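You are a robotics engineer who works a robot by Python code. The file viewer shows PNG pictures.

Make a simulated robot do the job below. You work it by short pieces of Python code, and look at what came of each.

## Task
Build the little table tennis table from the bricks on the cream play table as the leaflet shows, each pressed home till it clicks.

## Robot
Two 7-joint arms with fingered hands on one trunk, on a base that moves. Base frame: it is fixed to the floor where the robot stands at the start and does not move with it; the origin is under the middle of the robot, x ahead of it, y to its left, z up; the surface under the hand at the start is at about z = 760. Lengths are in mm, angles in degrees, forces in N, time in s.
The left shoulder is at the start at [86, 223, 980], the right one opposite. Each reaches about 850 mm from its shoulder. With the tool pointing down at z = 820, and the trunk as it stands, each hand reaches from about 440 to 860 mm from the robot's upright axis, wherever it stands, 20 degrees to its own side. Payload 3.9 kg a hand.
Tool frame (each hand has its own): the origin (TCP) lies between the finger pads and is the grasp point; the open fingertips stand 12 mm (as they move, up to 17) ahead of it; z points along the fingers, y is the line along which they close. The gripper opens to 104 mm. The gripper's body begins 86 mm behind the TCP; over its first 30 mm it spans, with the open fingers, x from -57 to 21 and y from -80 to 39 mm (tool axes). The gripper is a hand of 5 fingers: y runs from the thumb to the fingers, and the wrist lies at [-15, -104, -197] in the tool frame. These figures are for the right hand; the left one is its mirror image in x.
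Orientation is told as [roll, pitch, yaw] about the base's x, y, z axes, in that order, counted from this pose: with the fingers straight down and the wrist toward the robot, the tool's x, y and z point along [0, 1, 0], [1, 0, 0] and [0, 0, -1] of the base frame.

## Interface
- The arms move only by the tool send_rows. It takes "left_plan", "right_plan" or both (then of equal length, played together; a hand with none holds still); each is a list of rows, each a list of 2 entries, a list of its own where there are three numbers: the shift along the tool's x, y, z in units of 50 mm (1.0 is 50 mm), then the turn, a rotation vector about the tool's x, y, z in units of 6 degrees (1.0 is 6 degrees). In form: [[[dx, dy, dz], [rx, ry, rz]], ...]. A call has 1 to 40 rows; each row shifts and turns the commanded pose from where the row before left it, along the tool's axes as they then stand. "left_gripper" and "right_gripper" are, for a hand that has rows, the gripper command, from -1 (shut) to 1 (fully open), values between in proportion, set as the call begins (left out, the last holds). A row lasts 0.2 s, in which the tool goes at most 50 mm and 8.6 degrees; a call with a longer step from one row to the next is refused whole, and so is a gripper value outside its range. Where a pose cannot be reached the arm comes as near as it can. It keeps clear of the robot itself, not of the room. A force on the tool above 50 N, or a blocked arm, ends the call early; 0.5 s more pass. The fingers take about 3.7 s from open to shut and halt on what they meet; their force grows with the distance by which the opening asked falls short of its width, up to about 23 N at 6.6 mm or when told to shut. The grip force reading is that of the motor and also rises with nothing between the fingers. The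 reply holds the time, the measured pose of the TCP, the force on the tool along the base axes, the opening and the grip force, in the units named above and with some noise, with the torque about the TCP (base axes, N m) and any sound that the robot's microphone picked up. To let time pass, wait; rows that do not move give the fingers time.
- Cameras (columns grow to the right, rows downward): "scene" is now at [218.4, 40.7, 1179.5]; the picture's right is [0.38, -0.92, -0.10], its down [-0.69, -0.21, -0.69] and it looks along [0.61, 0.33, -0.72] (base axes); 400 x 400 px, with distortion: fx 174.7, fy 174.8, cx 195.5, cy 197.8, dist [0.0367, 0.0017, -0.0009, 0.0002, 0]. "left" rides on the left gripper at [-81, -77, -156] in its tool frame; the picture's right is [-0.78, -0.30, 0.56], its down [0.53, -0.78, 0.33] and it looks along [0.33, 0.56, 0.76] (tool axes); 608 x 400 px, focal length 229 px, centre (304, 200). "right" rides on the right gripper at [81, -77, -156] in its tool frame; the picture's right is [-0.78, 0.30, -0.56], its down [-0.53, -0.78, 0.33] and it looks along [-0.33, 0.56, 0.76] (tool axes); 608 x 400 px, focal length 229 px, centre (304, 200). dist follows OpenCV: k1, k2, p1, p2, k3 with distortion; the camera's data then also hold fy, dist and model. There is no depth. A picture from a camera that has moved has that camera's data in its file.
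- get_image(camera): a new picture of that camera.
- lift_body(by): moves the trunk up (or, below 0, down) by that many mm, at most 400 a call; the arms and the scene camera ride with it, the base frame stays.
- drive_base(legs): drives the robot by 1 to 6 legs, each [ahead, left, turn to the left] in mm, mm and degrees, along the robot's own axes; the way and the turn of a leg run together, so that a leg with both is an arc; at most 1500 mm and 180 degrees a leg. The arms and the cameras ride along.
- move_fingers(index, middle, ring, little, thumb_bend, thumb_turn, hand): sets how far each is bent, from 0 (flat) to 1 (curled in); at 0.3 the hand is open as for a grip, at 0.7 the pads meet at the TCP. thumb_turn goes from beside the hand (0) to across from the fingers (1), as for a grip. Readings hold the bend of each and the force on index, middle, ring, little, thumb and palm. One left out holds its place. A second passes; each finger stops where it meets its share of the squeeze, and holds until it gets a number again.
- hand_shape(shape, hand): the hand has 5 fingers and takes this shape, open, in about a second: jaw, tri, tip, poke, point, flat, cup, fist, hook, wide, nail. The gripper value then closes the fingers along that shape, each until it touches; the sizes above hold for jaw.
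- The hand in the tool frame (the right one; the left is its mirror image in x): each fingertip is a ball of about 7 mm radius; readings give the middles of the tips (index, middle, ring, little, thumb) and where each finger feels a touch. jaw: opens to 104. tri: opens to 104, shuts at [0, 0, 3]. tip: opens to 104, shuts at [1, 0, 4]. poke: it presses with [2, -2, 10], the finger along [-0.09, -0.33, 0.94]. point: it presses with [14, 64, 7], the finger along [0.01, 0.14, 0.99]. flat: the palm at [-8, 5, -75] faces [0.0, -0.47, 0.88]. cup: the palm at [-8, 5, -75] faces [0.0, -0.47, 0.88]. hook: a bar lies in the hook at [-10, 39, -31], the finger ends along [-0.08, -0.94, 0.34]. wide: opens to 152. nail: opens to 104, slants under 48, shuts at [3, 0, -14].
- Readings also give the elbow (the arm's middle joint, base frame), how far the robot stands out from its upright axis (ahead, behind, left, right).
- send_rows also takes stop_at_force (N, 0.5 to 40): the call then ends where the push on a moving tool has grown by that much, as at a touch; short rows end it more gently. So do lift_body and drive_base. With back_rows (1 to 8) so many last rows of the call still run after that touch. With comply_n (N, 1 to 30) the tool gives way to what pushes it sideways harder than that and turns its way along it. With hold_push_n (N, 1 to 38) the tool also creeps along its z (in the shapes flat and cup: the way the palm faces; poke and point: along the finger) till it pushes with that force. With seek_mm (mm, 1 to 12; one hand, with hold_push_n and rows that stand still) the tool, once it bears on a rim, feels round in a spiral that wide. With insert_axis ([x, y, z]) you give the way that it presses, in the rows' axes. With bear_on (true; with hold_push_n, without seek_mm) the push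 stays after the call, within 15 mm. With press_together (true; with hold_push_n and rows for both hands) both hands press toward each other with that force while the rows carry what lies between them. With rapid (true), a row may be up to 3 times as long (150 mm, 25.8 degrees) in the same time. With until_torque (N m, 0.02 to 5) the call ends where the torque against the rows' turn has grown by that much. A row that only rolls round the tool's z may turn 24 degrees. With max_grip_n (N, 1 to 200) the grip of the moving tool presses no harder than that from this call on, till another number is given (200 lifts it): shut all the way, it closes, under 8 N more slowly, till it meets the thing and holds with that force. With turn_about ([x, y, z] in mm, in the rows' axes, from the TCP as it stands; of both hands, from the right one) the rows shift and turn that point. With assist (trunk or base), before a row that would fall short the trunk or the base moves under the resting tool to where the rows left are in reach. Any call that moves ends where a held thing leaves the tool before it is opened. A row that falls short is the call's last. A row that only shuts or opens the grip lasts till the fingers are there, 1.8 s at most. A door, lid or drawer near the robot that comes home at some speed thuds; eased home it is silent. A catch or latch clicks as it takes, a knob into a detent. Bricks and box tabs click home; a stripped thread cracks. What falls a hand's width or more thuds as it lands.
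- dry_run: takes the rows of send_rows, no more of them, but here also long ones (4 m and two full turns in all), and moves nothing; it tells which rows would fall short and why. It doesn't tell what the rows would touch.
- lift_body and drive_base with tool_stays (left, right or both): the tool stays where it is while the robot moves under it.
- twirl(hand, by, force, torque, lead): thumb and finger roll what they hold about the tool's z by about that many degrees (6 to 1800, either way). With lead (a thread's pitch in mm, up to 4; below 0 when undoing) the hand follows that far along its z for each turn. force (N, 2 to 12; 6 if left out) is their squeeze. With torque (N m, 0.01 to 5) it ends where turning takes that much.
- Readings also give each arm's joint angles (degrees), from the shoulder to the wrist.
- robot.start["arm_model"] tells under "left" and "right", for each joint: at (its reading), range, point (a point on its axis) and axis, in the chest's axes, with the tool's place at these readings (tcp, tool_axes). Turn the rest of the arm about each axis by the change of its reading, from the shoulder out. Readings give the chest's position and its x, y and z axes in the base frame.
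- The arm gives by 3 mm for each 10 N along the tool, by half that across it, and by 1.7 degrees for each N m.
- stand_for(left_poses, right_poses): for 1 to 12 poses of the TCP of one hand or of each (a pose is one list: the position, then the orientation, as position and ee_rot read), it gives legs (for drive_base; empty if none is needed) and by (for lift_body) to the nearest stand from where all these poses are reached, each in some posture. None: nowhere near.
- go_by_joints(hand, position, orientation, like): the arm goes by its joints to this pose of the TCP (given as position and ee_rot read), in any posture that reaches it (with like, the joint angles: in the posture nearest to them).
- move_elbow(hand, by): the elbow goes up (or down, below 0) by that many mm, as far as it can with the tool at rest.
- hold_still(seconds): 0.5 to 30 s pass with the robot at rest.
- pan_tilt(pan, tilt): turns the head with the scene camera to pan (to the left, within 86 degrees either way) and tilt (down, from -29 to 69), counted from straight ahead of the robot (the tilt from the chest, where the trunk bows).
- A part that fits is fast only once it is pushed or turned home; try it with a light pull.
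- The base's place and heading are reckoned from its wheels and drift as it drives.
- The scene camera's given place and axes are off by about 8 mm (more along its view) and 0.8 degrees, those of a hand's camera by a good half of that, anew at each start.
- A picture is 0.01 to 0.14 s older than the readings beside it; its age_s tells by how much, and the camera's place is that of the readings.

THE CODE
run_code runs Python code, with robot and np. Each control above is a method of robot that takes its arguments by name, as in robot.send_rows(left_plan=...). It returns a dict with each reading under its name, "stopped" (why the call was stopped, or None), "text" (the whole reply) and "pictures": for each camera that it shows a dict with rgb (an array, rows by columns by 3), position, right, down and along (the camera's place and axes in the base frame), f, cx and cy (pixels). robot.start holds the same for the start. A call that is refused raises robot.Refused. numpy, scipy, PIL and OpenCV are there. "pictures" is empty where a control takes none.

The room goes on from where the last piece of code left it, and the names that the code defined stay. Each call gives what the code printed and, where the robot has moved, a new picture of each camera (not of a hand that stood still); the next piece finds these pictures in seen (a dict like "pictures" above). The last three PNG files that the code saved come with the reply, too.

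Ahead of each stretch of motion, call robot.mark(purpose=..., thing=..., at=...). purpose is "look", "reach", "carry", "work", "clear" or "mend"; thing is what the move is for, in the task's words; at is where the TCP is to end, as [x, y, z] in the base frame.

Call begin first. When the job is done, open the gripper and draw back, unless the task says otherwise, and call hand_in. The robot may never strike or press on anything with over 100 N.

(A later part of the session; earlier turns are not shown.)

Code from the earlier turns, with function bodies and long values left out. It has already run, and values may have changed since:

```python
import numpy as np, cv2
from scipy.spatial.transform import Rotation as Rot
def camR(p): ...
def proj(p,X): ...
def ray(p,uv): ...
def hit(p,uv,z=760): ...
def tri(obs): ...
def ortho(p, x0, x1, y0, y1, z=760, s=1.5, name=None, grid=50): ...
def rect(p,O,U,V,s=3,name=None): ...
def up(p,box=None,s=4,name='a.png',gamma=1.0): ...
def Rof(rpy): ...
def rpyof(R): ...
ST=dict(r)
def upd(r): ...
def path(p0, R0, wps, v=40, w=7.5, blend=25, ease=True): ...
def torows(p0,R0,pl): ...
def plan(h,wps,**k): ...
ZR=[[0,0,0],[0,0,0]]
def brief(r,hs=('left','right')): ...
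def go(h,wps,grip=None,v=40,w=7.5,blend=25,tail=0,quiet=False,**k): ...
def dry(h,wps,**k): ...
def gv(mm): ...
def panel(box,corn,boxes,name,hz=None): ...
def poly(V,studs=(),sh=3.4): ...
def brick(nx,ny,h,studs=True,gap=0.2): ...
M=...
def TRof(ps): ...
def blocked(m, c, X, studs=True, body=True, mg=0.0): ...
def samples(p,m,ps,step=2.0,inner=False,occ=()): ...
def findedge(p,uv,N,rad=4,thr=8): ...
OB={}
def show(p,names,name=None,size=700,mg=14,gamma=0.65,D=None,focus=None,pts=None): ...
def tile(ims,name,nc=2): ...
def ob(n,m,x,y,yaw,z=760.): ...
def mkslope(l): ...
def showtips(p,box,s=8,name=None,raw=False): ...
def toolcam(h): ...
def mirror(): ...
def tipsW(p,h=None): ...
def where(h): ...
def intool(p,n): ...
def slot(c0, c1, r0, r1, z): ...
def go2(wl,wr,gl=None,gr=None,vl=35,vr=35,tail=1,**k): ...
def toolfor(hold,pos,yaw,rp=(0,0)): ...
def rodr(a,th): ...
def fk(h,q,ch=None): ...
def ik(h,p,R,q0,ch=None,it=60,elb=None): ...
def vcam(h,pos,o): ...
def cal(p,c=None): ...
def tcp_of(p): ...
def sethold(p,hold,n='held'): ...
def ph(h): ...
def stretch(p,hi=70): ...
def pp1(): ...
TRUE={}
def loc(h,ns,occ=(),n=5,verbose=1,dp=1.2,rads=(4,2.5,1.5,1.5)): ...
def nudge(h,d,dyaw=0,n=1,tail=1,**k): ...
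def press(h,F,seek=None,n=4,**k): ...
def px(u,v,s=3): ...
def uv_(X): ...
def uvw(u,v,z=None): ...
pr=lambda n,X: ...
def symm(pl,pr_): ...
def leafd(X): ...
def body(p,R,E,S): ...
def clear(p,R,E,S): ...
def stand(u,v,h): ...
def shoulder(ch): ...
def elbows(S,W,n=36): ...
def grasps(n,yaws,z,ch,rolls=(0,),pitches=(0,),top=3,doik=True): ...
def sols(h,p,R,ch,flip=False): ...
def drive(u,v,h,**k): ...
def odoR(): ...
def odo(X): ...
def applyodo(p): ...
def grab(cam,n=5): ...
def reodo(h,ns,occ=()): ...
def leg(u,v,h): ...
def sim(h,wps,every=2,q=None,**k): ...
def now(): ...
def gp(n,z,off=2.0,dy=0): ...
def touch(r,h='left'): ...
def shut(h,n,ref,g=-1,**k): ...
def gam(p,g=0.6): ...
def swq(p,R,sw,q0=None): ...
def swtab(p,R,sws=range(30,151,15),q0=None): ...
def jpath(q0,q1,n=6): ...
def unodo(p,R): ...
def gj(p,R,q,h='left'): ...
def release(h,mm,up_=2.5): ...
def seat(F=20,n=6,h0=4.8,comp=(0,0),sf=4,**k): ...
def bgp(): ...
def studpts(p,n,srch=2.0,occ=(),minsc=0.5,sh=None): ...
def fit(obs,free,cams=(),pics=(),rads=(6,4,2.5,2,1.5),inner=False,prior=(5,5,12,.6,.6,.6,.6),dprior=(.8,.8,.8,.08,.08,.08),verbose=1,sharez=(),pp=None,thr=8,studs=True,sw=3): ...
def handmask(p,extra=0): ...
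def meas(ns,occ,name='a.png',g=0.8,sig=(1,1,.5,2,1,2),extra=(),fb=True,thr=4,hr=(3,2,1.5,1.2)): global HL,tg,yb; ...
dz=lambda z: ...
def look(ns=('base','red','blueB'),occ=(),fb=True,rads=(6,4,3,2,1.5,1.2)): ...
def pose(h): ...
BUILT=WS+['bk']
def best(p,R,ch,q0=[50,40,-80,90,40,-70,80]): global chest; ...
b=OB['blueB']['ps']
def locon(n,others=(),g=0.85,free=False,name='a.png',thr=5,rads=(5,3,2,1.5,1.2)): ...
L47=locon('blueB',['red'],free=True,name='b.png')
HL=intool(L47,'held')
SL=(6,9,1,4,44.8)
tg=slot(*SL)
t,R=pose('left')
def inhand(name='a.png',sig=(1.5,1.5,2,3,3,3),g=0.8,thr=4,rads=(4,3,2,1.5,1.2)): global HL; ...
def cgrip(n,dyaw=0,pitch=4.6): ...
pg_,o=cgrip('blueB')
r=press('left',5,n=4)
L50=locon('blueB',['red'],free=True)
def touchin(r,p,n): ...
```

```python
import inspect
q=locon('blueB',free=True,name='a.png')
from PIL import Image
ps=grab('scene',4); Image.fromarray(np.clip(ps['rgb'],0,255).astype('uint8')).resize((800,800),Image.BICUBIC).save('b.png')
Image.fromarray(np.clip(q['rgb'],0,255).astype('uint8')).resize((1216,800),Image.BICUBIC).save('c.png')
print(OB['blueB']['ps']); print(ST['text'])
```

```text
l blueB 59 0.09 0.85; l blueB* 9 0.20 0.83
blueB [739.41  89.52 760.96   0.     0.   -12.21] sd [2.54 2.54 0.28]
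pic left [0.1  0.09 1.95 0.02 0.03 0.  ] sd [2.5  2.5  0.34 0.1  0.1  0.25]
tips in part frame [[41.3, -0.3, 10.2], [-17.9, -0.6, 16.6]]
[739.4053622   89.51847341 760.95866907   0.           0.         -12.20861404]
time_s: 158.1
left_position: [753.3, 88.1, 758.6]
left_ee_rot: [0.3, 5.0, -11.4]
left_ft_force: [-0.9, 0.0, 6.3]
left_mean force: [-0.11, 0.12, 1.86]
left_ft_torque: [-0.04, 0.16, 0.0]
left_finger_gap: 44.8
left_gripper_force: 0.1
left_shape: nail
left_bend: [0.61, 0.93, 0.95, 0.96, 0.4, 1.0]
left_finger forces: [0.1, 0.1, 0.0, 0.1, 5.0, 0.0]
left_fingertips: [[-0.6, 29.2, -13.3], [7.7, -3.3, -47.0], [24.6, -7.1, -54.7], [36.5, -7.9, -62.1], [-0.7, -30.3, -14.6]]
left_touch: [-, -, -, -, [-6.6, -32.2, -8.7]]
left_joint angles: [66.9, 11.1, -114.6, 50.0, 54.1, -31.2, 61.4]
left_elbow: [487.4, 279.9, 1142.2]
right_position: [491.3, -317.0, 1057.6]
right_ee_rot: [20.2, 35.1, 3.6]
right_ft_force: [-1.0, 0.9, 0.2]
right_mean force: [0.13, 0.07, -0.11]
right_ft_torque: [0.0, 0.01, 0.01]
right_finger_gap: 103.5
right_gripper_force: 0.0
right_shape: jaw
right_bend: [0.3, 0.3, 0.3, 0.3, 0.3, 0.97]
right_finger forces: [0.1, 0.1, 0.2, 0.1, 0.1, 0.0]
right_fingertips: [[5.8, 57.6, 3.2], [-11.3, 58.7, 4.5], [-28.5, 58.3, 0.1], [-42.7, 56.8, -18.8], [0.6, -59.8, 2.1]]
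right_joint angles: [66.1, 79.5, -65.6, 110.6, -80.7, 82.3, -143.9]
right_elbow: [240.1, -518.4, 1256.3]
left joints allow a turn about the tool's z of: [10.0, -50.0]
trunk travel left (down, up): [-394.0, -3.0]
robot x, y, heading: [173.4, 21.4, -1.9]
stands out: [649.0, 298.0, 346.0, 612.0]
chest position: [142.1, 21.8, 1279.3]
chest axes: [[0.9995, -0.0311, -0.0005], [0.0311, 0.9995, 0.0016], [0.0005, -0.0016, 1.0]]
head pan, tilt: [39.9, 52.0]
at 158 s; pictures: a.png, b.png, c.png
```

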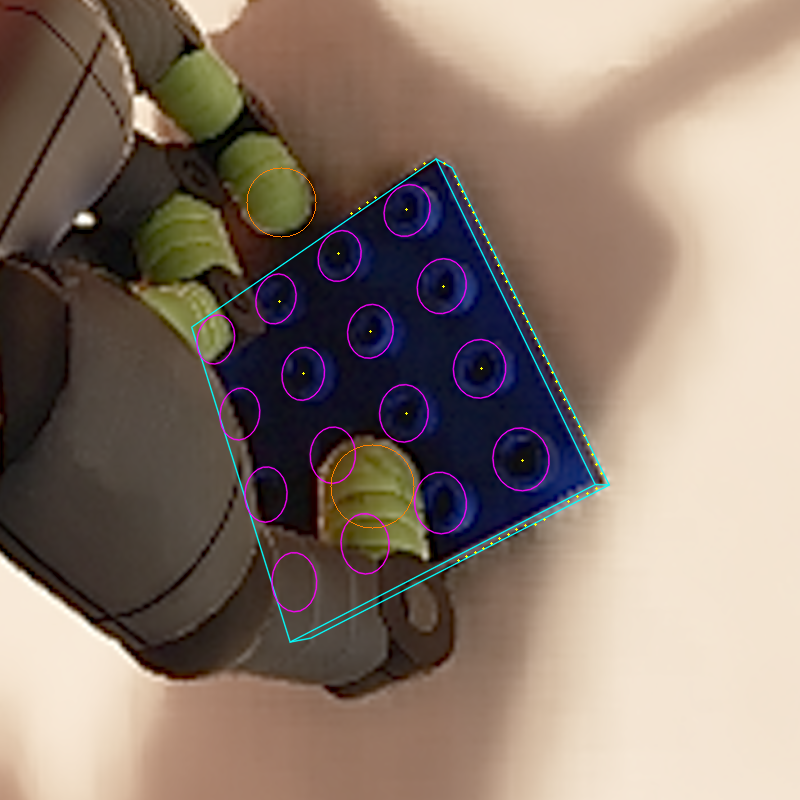

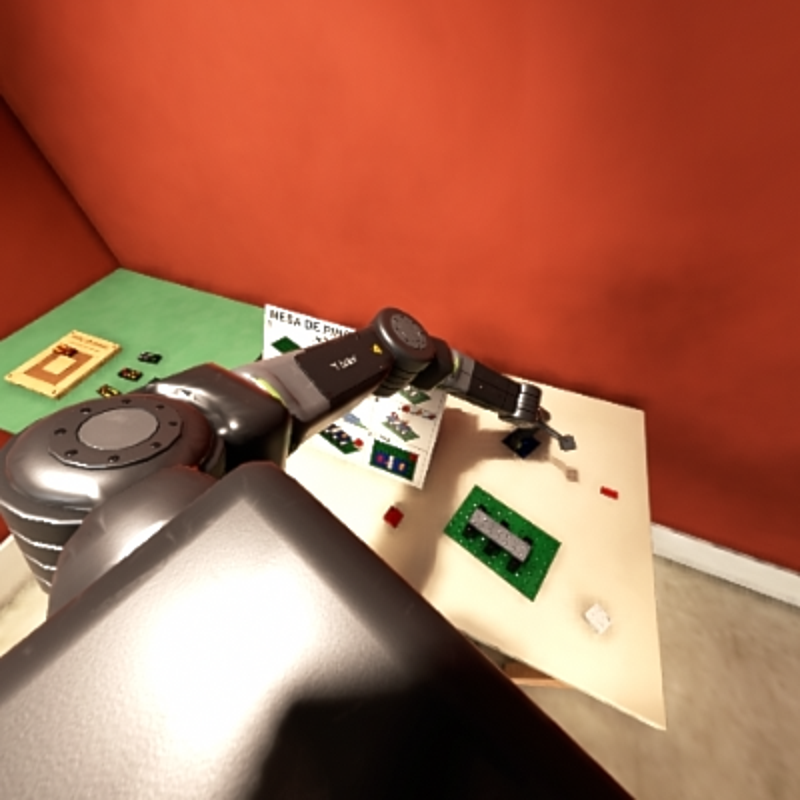

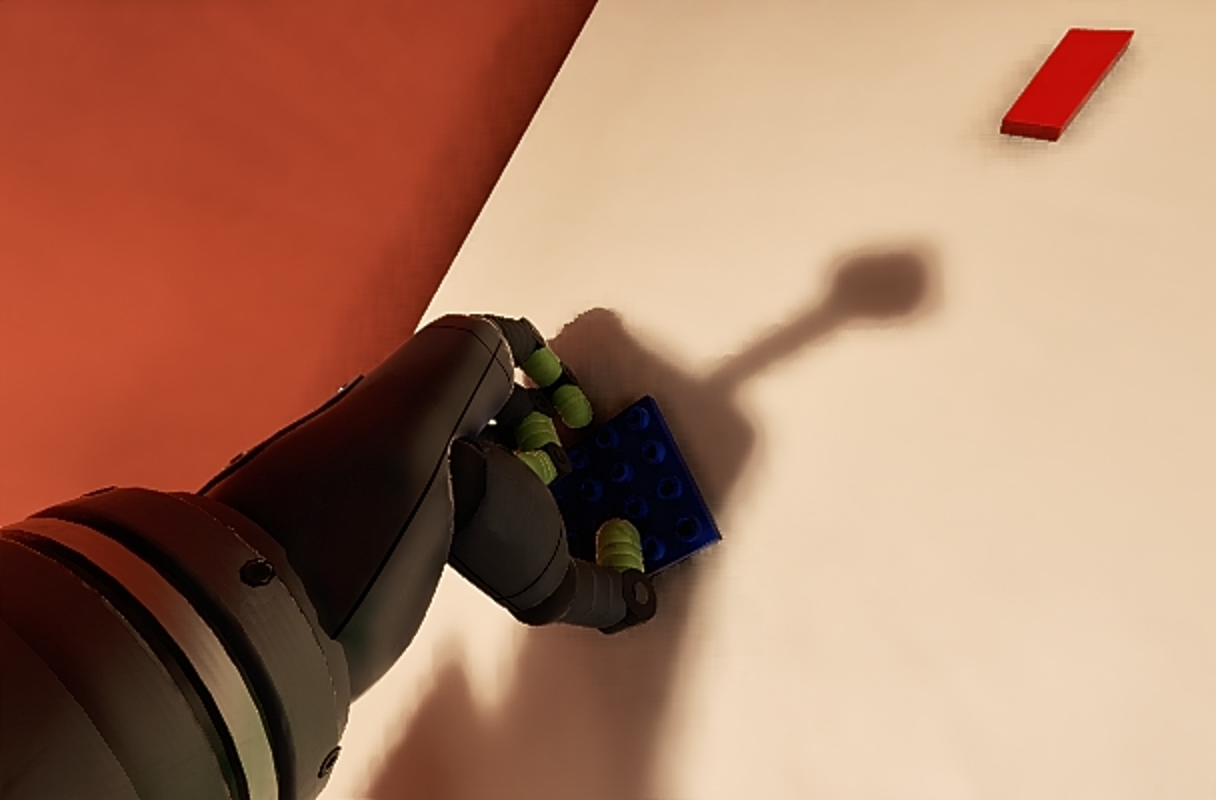

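```python
robot.mark(purpose='reach',thing='blue 4x4 plate',at=[753,88,759])
r=upd(robot.send_rows(left_plan=[ZR],left_gripper=-1,hold_push_n=3,max_grip_n=12));brief(r,['left']);print(touch(r))
q=locon('blueB',free=True,name='a.png');print(touchin(r,q,'blueB'))
```

```text
t 159.4 stopped: None
left [753.2, 88.5, 758.1] [0.3, 5.0, -11.4] F [-0.4, 1.3, 3.9] T [0.02, 0.08, 0.04] gap 36.2 gf 11.8 ff [11.8, 0.0, 0.0, 0.1, 14.2, 0.0]
   tips [[-2.8, 24.9, -14.2], [7.8, -3.4, -53.1], [24.6, -6.9, -60.7], [35.0, -7.2, -67.2], [-0.9, -27.7, -15.2]] 
   q [66.9, 11.2, -114.6, 50.1, 53.8, -31.4, 61.6] elbow [484.3, 284.0, 1145.2]
  >> left_touch: [[2.4, 20.7, -8.1], -, -, -, [-2.4, -24.8, -7.8]]
  >> left joints allow a turn about the tool's z of: [10.0, -50.0]
[[2.4, 20.7, -8.1], None, None, None, [-2.4, -24.8, -7.8]]
l blueB 64 0.07 1.00; l blueB* 2 0.76 0.25
blueB [739.92  88.94 760.96   0.     0.   -11.78] sd [2.53 2.54 0.28]
pic left [0.06 0.04 1.68 0.01 0.   0.  ] sd [2.5  2.5  0.36 0.1  0.1  0.25]
tips in part frame [[35.5, -2.4, 11.6], [-16.8, -0.3, 17.1]]
[[30.8, 2.8, 5.9], None, None, None, [-14.6, -1.8, 9.5]]
at 159 s; pictures: scene, left, a.png
```

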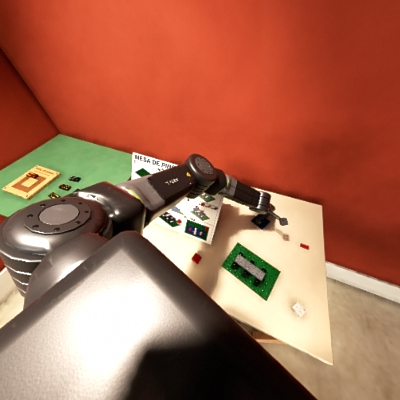

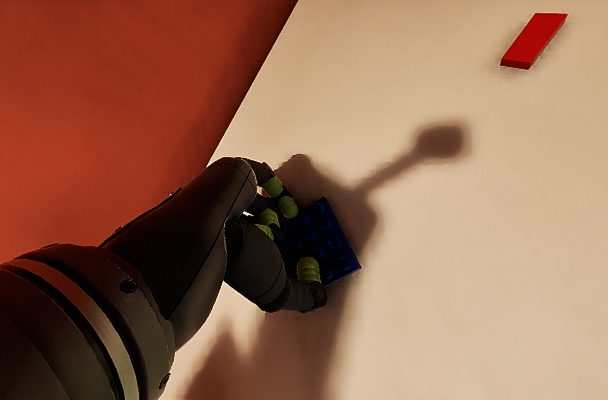

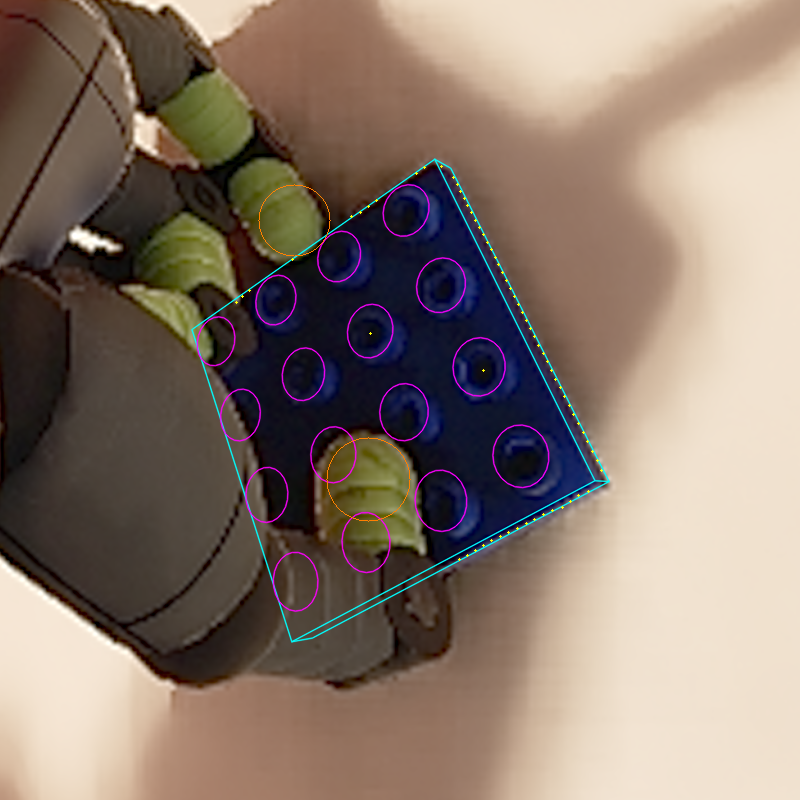

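```python
OB['held'].update(m=OB['blueB']['m'],ps=OB['blueB']['ps'].copy());HL=intool(q,'held');ph(HL)
SL=(6,9,1,4,44.8);DY=0;tg=slot(*SL);print(tg)
t,R=pose('left')
robot.mark(purpose='carry',thing='blue 4x4 plate',at=unodo(t+[0,0,14],R)[0].tolist())
r=go('left',[(t+[0,0,14],None)],v=4,blend=0,tail=1);print(touch(r))
p=inhand(sig=(2,2,3,5,5,3))
```

```text
in tool [-0.61 -9.45  0.42] obj rpy at tool ref [-0.46 -4.92  0.26]
[496.34061081  -6.08724942 812.15866907]
t 161.2 stopped: None
left [754.7, 88.1, 772.3] [0.3, 4.8, -11.5] F [-0.7, -1.0, -0.7] T [0.02, 0.03, 0.0] gap 36.2 gf 8.8 ff [9.7, 0.0, 0.0, 0.0, 11.7, 0.1]
   tips [[-3.3, 25.9, -12.6], [7.3, -1.7, -58.8], [24.8, -3.5, -65.0], [37.4, -6.3, -69.9], [-1.9, -27.3, -13.6]] 
   q [68.4, 12.6, -114.0, 53.5, 52.9, -33.1, 62.7] elbow [487.9, 291.0, 1154.2]
  >> left_touch: [[1.8, 20.6, -7.9], -, -, -, [-2.4, -24.3, -7.5]]
  >> left joints allow a turn about the tool's z of: [10.0, -60.0]
[[1.8, 20.6, -7.9], None, None, None, [-2.4, -24.3, -7.5]]
l held 59 0.11 0.85; l held* 6 0.36 0.67
held [743.82  89.49 773.97  12.05  -3.4  -12.1 ] sd [0.25 0.14 0.58 0.53 0.57 0.21]
in tool [ 2.29 -8.34 -0.6 ] obj rpy at tool ref [11.7  -8.13 -0.06]
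at 161 s; pictures: scene, left, a.png
```

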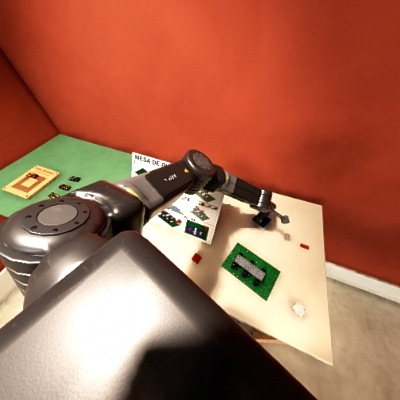

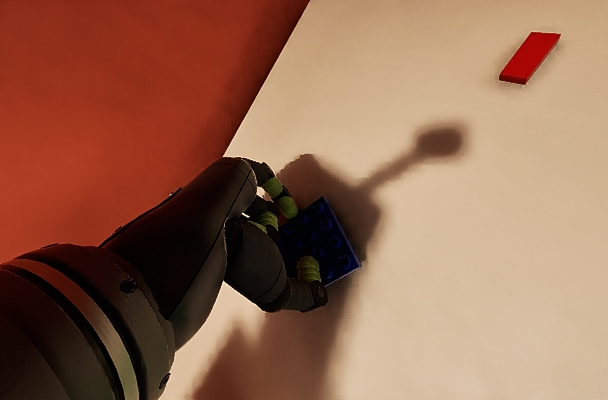

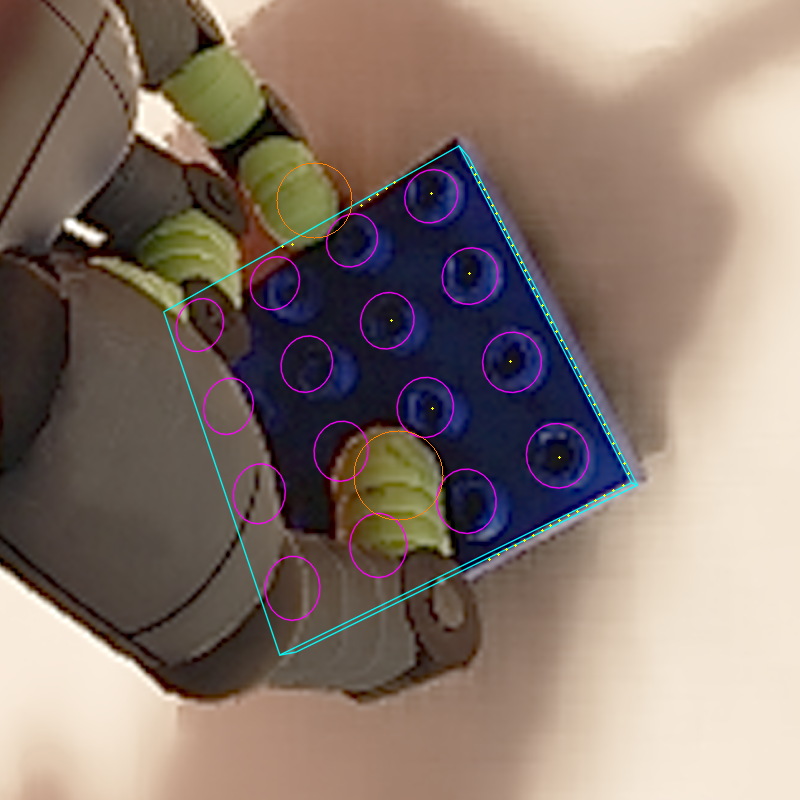

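```python
p=grab('left',20);p['mask2']=handmask(p);p['d']=TRUE['left']['d'].copy()
import cv2
im=p['rgb'][180:310,255:385].astype(float)
im2=np.clip((im/60)**0.7*255,0,255).astype('uint8')
Image.fromarray(cv2.resize(im2,(1040,1040),interpolation=cv2.INTER_CUBIC)).save('a.png')
```

```text
at 161 s; pictures: a.png
```

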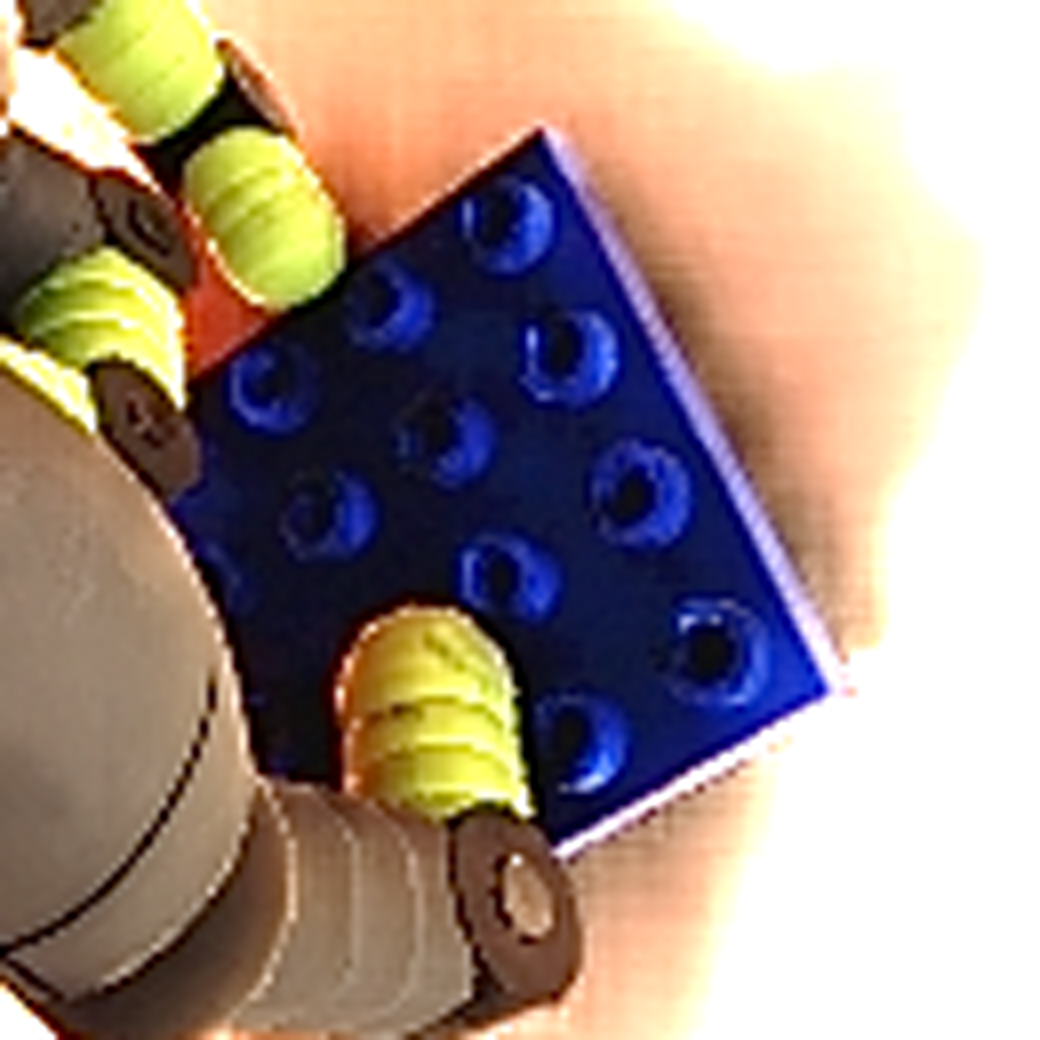

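```python
print({k:(v if k not in('E',) else len(v)) for k,v in M['blue'].items()})
import copy
def toponly(m):
    m2=copy.deepcopy(m);V=m2['V'];zt=V[:,2].max();V[V[:,2]<zt-1,2]=zt-0.05
    for pl in m2['planes']:
        if pl[2]<-0.9: pl[3]=zt-0.05
    return m2
M['bluetop']=toponly(M['blue'])
OB['held']['m']=M['bluetop']
HL=(np.array([-0.61,-10.5,0.42]),intool(q,'blueB')[1])
p=inhand(sig=(2,2,3,5,5,3),g=0.7)
```

```text
{'V': array([[-31.8, -31.8,   0. ],
       [-31.8, -31.8,   6.4],
       [-31.8,  31.8,   0. ],
       [-31.8,  31.8,   6.4],
       [ 31.8, -31.8,   0. ],
       [ 31.8, -31.8,   6.4],
       [ 31.8,  31.8,   0. ],
       [ 31.8,  31.8,   6.4]]), 'planes': array([[ -0. ,  -0. ,  -1. ,  -0. ],
       [  0. ,  -1. ,   0. , -31.8],
       [  1. ,  -0. ,  -0. , -31.8],
       [ -1. ,  -0. ,  -0. , -31.8],
       [  0. ,   1. ,  -0. , -31.8],
       [ -0. ,  -0. ,   1. ,  -6.4]]), 'E': 12, 'studs': array([[-24. , -24. ,   6.4],
       [-24. ,  -8. ,   6.4],
       [-24. ,   8. ,   6.4],
       [-24. ,  24. ,   6.4],
       [ -8. , -24. ,   6.4],
       [ -8. ,  -8. ,   6.4],
       [ -8. ,   8. ,   6.4],
       [ -8. ,  24. ,   6.4],
       [  8. , -24. ,   6.4],
       [  8. ,  -8. ,   6.4],
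       [  8. ,   8. ,   6.4],
       [  8. ,  24. ,   6.4],
       [ 24. , -24. ,   6.4],
       [ 24. ,  -8. ,   6.4],
       [ 24. ,   8. ,   6.4],
       [ 24. ,  24. ,   6.4]]), 'sh': 4.5}
l held 69 0.12 0.99; l held* 7 0.16 0.93
held [741.93  86.86 773.     0.37  -1.89 -11.59] sd [0.22 0.17 0.39 0.57 0.44 0.15]
in tool [-0.68 -9.56  0.45] obj rpy at tool ref [-0.02 -6.62  0.45]
at 161 s; pictures: a.png
```

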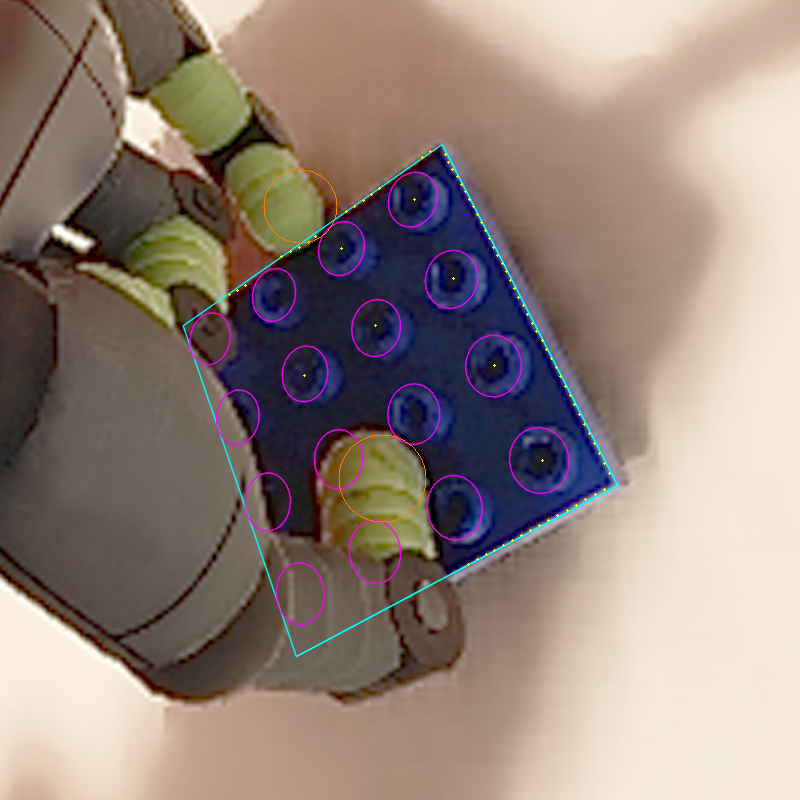

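```python
yb=OB['base']['ps'][5];tg=slot(*SL)
p1,R1=toolfor(HL,tg+[0,0,16],yb+DY);t,R=pose('left');print(p1,rpyof(R1))
W=[(t+[-10,-3,45],None),(p1+[70,25,22],R1),(p1+[0,0,14],R1),(p1,R1)]
print(sim('left',W,v=25));print(dry('left',W,v=25))
```

```text
[505.90993646  -5.72704638 827.50194492] [-0.03528693  6.61953881 -1.91446991]
0 [ 744. -124.  782.] [  70.   14. -114.   56.   52.  -34.   64.] err 0 0 el [ 553.  148. 1160.] wr [673. -70. 987.] clear [ 30. 132.]
2 [ 728. -124.  816.] [  74.   18. -113.   68.   49.  -40.   70.] err 0 0 el [ 562.  167. 1183.] wr [ 656.  -72. 1021.] clear [ 46. 149.]
4 [ 684. -128.  827.] [  74.   19. -113.   79.   42.  -49.   81.] err 0 0 el [ 564.  177. 1188.] wr [ 612.  -79. 1033.] clear [ 71. 191.]
6 [ 638. -132.  835.] [  74.   20. -112.   88.   38.  -57.   90.] err 0 0 el [ 564.  180. 1187.] wr [ 566.  -87. 1042.] clear [ 98. 237.]
8 [ 592. -136.  844.] [  73.   19. -112.   96.   36.  -66.   98.] err 0 0 el [ 563.  175. 1183.] wr [ 519.  -95. 1051.] clear [122. 283.]
10 [ 546. -140.  848.] [  72.   17. -112.  102.   34.  -73.  104.] err 0 0 el [ 559.  164. 1174.] wr [ 473. -101. 1056.] clear [135. 328.]
12 [ 499. -143.  843.] [  69.   14. -113.  107.   31.  -79.  110.] err 0 0 el [ 552.  150. 1159.] wr [ 427. -104. 1051.] clear [129. 350.]
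14 [ 485. -144.  828.] [  67.   13. -114.  106.   29.  -80.  112.] err 0 0 el [ 546.  143. 1147.] wr [ 412. -105. 1035.] clear [125. 356.]
None
every row is in reach
left fingertips at the last pose, as now bent (base frame): [[534.0, -8.0, 837.0], [513.0, 3.0, 886.0], [512.0, 20.0, 892.0], [511.0, 32.0, 897.0], [483.0, -7.0, 844.0]]
{'stopped': None, 'text': 'every row is in reach\nleft fingertips at the last pose, as now bent (base frame): [[534.0, -8.0, 837.0], [513.0, 3.0, 886.0], [512.0, 20.0, 892.0], [511.0, 32.0, 897.0], [483.0, -7.0, 844.0]]', 'every row is in reach': '', 'left fingertips at the last pose, as now bent (base frame)': [[534.0, -8.0, 837.0], [513.0, 3.0, 886.0], [512.0, 20.0, 892.0], [511.0, 32.0, 897.0], [483.0, -7.0, 844.0]], 'pictures': {}}
at 161 s; pictures: scene
```

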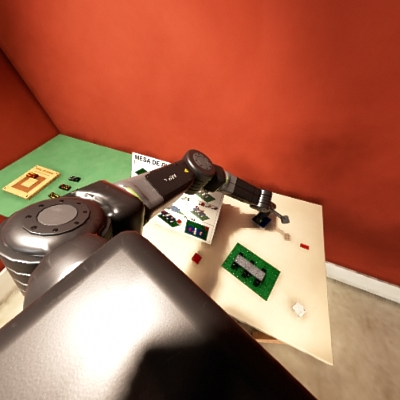

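```python
robot.mark(purpose='carry',thing='blue 4x4 plate',at=unodo(p1-[0,0,16],R1)[0].tolist())
r=go('left',W,v=22);print(touch(r))
p=meas(['base','bk'],BUILT,g=0.7,sig=(1.5,1.5,2,3,3,2))
```

```text
t 164.9 stopped: None
left [507.2, -6.3, 825.7] [-0.1, 6.7, -1.3] F [-0.5, -0.1, -0.8] T [0.02, 0.01, 0.0] gap 36.0 gf 11.0 ff [11.6, 0.0, 0.0, 0.0, 15.0, 0.1]
   tips [[-3.3, 25.9, -12.6], [7.3, -1.7, -58.8], [24.8, -3.5, -65.0], [37.4, -6.3, -69.9], [-0.7, -26.9, -15.3]] 
   q [67.1, 12.5, -114.3, 106.0, 28.8, -80.0, 112.1] elbow [483.6, 289.1, 1145.8]
  >> left_touch: [[0.8, 21.1, -8.3], -, -, -, [-1.9, -23.3, -7.5]]
  >> left joints allow a turn about the tool's z of: [240.0, -90.0]
[[0.8, 21.1, -8.3], None, None, None, [-1.9, -23.3, -7.5]]
l base 127 0.15 0.94; l base* 25 0.16 0.84
base [513.07  25.92 760.96   0.     0.    -1.41] sd [2.05 2.03 0.15]
pic left [ 0.12  0.13  0.95 -0.11  0.03  0.  ] sd [2.   2.   0.23 0.07 0.08 0.15]
l held 65 0.06 0.95; l held* 5 0.13 0.70
held [492.65  -6.22 827.95  -0.01   0.66  -1.76] sd [0.19 0.2  0.42 0.55 0.48 0.17]
in tool [-1.18 -9.86 -0.45] obj rpy at tool ref [ 0.16 -6.2   0.11]
ERR [-3.64 -0.54 15.79 -0.01  0.66 -0.36]
at 165 s; pictures: scene, left, a.png
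```

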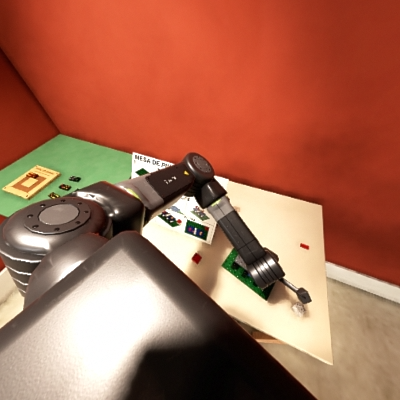

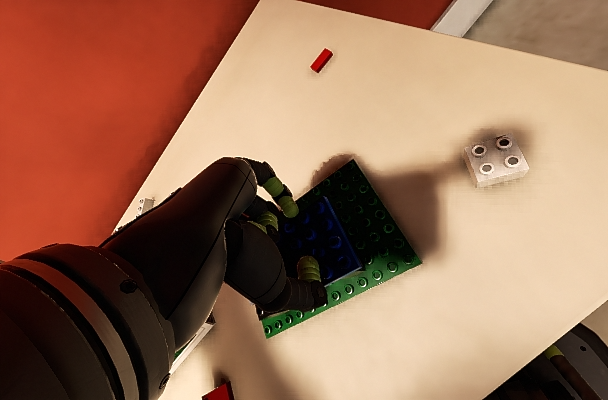

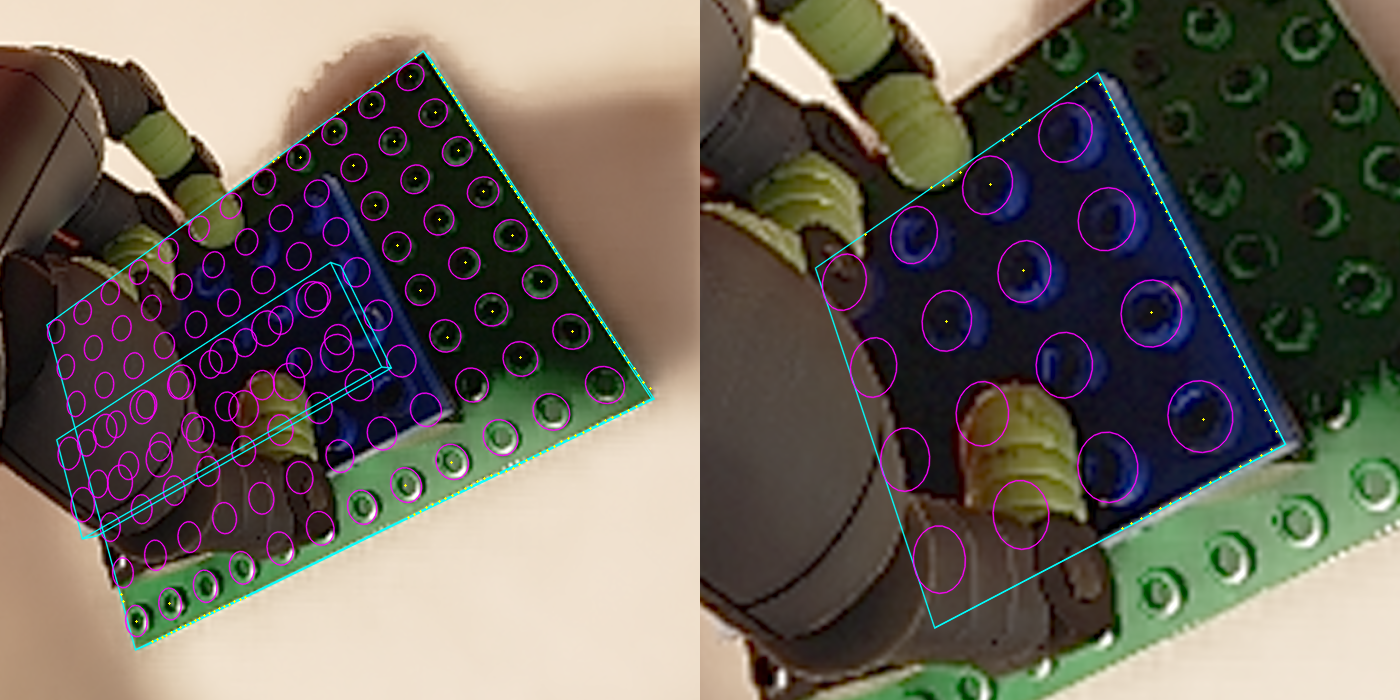

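```python
p1,R1=toolfor(HL,tg+[0,0,7],yb+DY)
r=go('left',[(p1,R1)],v=6,tail=1,quiet=True);print(r['left_ft_force'],r['left_finger forces'])
p=meas(['base','bk'],BUILT,g=0.7,sig=(1,1,1,2,2,2))
```

```text
[-0.4, -0.2, 0.0] [11.6, 0.0, 0.0, 0.1, 15.2, 0.0]
l base 141 0.16 0.94; l base* 22 0.20 0.91; l bk 5 0.60 0.40
base [513.93  26.45 760.96   0.     0.    -1.36] sd [2.05 2.03 0.15]
pic left [ 0.14  0.14  0.73 -0.07  0.06  0.  ] sd [2.   2.   0.22 0.07 0.08 0.15]
l held 63 0.07 0.97; l held* 7 0.26 0.64
held [498.67  -5.78 819.71  -0.51   0.51  -1.12] sd [0.19 0.19 0.41 0.55 0.45 0.15]
in tool [ -1.14 -10.03  -0.36] obj rpy at tool ref [-0.06 -5.46  0.18]
ERR [ 1.5  -0.62  7.55 -0.51  0.51  0.24]
at 166 s; pictures: scene, left, a.png
```

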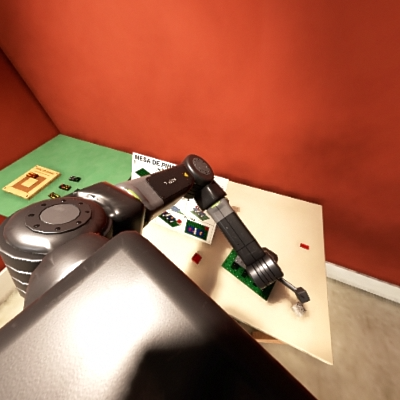

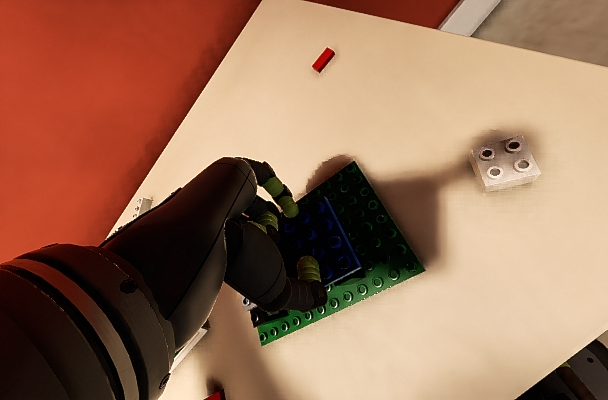

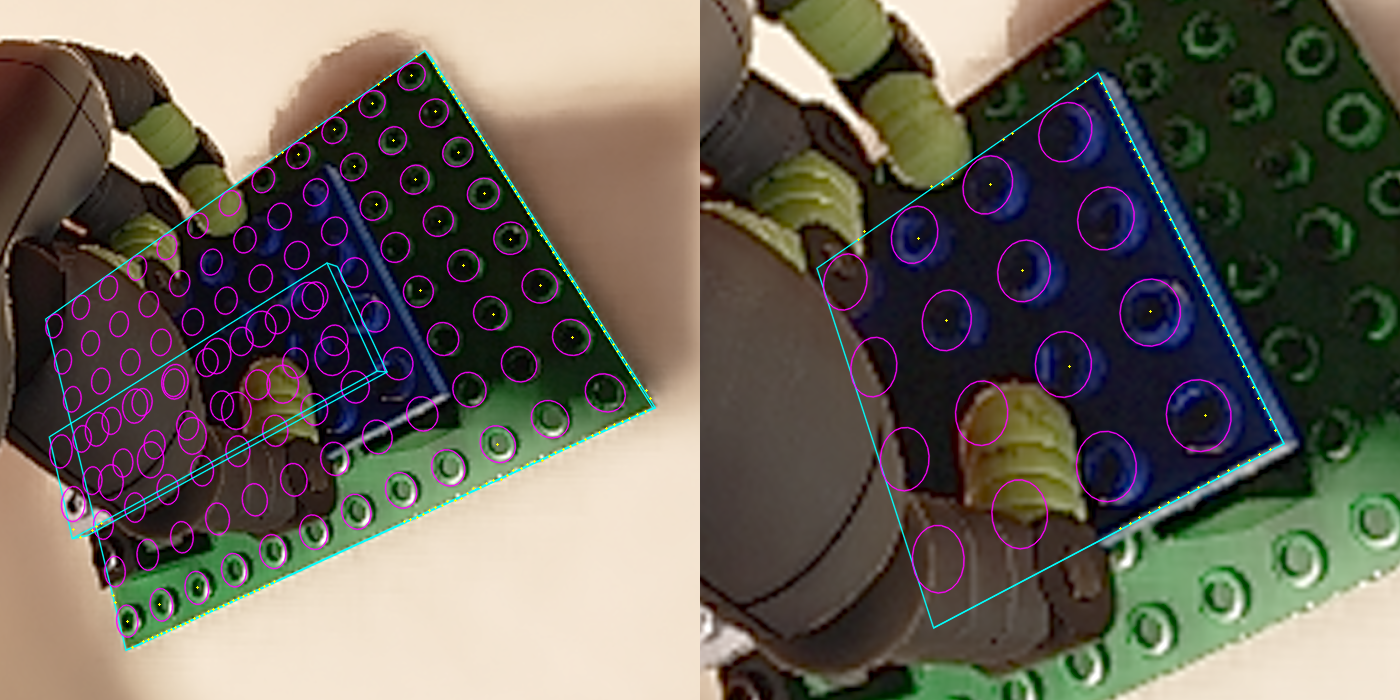

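```python
seat(F=0,h0=5.2,sf=3)
p=meas(['base','bk'],BUILT,g=0.7,sig=(1,1,1,2,2,2));print(ST['left_finger forces'],ST['left_finger_gap'])
```

```text
stopped in row 5 (left hand): the force on the tool changed by as much as was asked; the commanded pose now lies on the row's line, as far along as the tool got [510.3, -6.1, 814.9] [-0.1, 0.5, 0.3] []
l base 140 0.16 0.98; l base* 27 0.19 0.70; l bk 5 0.53 0.40
base [513.43  25.47 760.96   0.     0.    -1.43] sd [2.05 2.03 0.15]
pic left [ 0.17  0.14  0.83 -0.11  0.07  0.  ] sd [2.   2.   0.22 0.07 0.08 0.15]
l held 65 0.06 0.95; l held* 8 0.32 0.69
held [497.3   -7.15 815.06  -1.89  -1.13  -1.46] sd [0.2  0.18 0.42 0.57 0.45 0.16]
in tool [-1.2  -9.44  1.21] obj rpy at tool ref [-1.87 -6.74 -0.15]
ERR [ 0.66 -1.03  2.9  -1.89 -1.13 -0.02]
[11.7, 0.0, 0.1, 0.1, 16.1, 0.1] 36.1
at 168 s; pictures: scene, a.png
```

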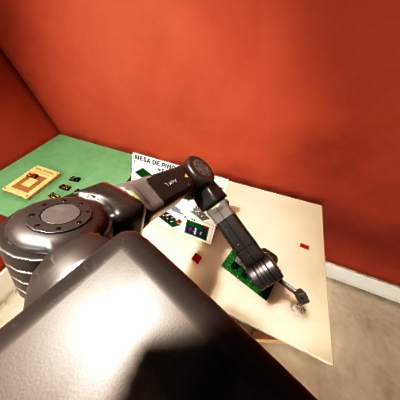

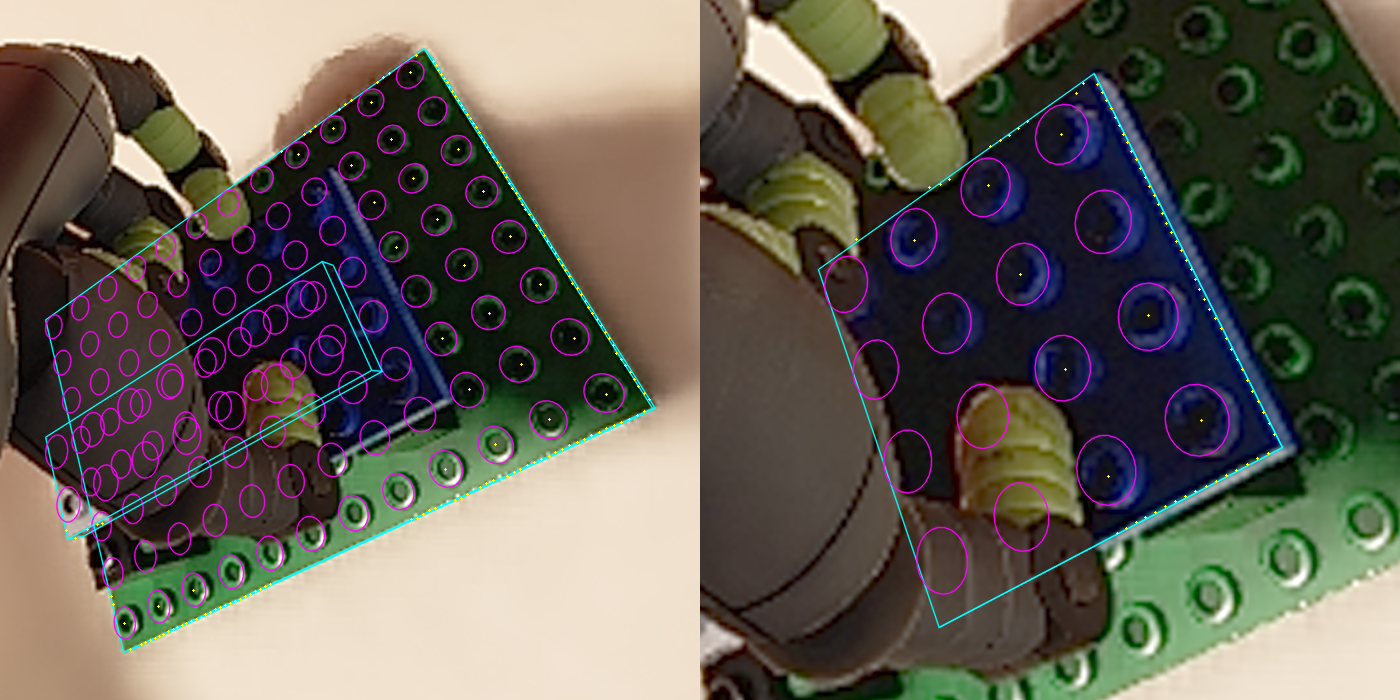

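```python
t,R=pose('left');robot.mark(purpose='work',thing='blue 4x4 plate',at=unodo(t-[0,0,3],R)[0].tolist())
rows=[[(R.T@[-0.2,0.8,0]/50).tolist(),[0,0,0]]]+[ZR]*5
r=upd(robot.send_rows(left_plan=rows,hold_push_n=7,insert_axis=(R.T@[0,0,-1]).tolist()));brief(r,['left'])
p=meas(['base','bk'],BUILT,g=0.7,sig=(1,1,1,2,2,2))
```

```text
t 168.9 stopped: None
left [510.0, -5.1, 812.2] [0.0, 5.5, -1.4] F [-1.6, 1.5, 7.0] T [0.0, 0.05, -0.05] gap 36.3 gf 11.9 ff [12.6, 0.1, 0.0, 0.0, 22.6, 0.0]
   tips [[-3.3, 25.9, -12.6], [7.3, -1.7, -58.8], [24.8, -3.5, -65.0], [37.4, -6.3, -69.9], [-0.7, -26.9, -15.3]] 
   q [65.4, 12.3, -114.9, 103.7, 26.1, -79.1, 112.2] elbow [480.8, 288.6, 1135.5]
  >> left_mean force: [-0.77, 0.89, 5.81]
  >> left_touch: [[0.5, 21.5, -7.8], -, -, -, [-1.9, -24.7, -7.7]]
  >> right_mean force: [0.04, 0.22, 0.09]
  >> left joints allow a turn about the tool's z of: [90.0, -90.0]
l base 141 0.16 0.91; l base* 27 0.15 0.80; l bk 5 0.23 0.60; l bk* 1 0.08 1.00
base [513.89  26.51 760.96   0.     0.    -1.38] sd [2.04 2.03 0.15]
pic left [ 0.17  0.14  1.29 -0.14  0.14  0.  ] sd [2.   2.   0.21 0.07 0.07 0.15]
l held 65 0.07 0.95; l held* 6 0.17 0.83
held [497.6   -4.88 814.14   0.26   0.1   -1.51] sd [0.19 0.2  0.4  0.56 0.45 0.15]
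in tool [-0.9  -9.94 -0.09] obj rpy at tool ref [ 0.37 -5.56  0.31]
ERR [ 0.48  0.22  1.98  0.26  0.1  -0.13]
at 169 s; pictures: scene, a.png
```

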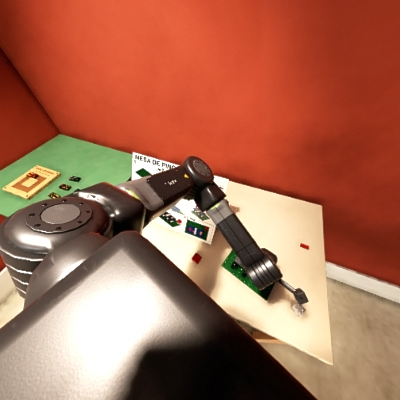

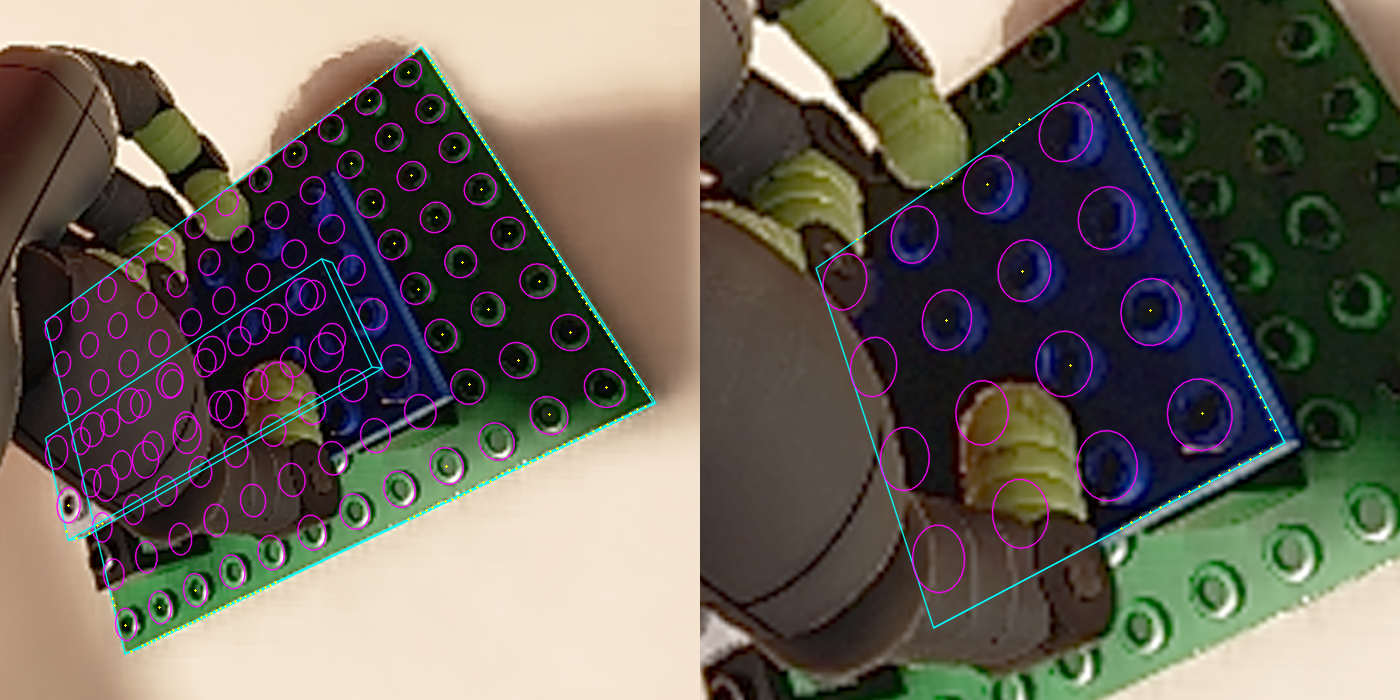

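```python
t,R=pose('left')
def vrow(R,d):return [(R.T@np.array(d,float)/50).tolist(),[0,0,0]]
robot.mark(purpose='work',thing='blue 4x4 plate',at=unodo(slot(7,7,2,3,50),R)[0].tolist())
r=upd(robot.send_rows(left_plan=[vrow(R,[0,0,1.5]),vrow(R,[0,0,.5]),vrow(R,[0.5,0,1]),vrow(R,[0.5,0,3]),vrow(R,[0,0,8])],left_gripper=gv(42)));brief(r,['left'])
OB['b2']=dict(m=M['bluetop'],ps=np.r_[tg+[0,0,2],0,0,yb],nomask=True)
q=look(['base'],occ=BUILT+['b2'],rads=(5,3,2,1.5,1.2))
def chk(n,q,g=0.7,sig=(1,1,2,2,2,1),name='a.png'):
    h0=OB[n]['ps'].copy();D=fit([(q,n)],{n:range(6)},rads=(3,2,1.5,1.2),thr=3,pp=lambda:(OB[n]['ps']-h0)/np.array(sig))
    e=OB[n]['ps']-np.r_[slot(*SL),0,0,OB['base']['ps'][5]+DY];print('ERR',np.round(e,2));show(q,[n],name,D=D,mg=30,gamma=0.55)
chk('b2',q)
```

```text
t 171.2 stopped: None
left [510.8, -4.3, 824.0] [0.0, 5.6, -1.3] F [-0.5, 0.0, 0.1] T [0.02, -0.01, -0.02] gap 41.6 gf 0.0 ff [0.0, 0.0, 0.1, 0.0, 0.1, 0.0]
   tips [[-1.5, 28.4, -12.6], [7.6, -3.9, -47.9], [24.9, -7.3, -54.7], [36.3, -7.8, -62.0], [-1.0, -28.6, -14.9]] 
   q [66.2, 12.9, -114.0, 105.5, 27.0, -80.4, 111.7] elbow [482.4, 292.1, 1140.1]
  >> left joints allow a turn about the tool's z of: [240.0, -90.0]
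l base 167 0.10 0.99; l base* 23 0.14 0.83
base [512.15  28.2  760.96   0.     0.    -1.75] sd [2.04 2.03 0.15]
pic left [ 0.15  0.11  0.71 -0.03  0.12  0.  ] sd [2.   2.   0.21 0.07 0.08 0.15]
l b2 62 0.06 0.97; l b2* 3 0.73 0.33
b2 [494.68  -5.5  817.83   2.47   2.    -1.38] sd [0.27 0.26 0.6  0.55 0.7  0.2 ]
ERR [-0.5  -2.21  5.67  2.47  2.    0.37]
at 171 s; pictures: scene, left, a.png
```

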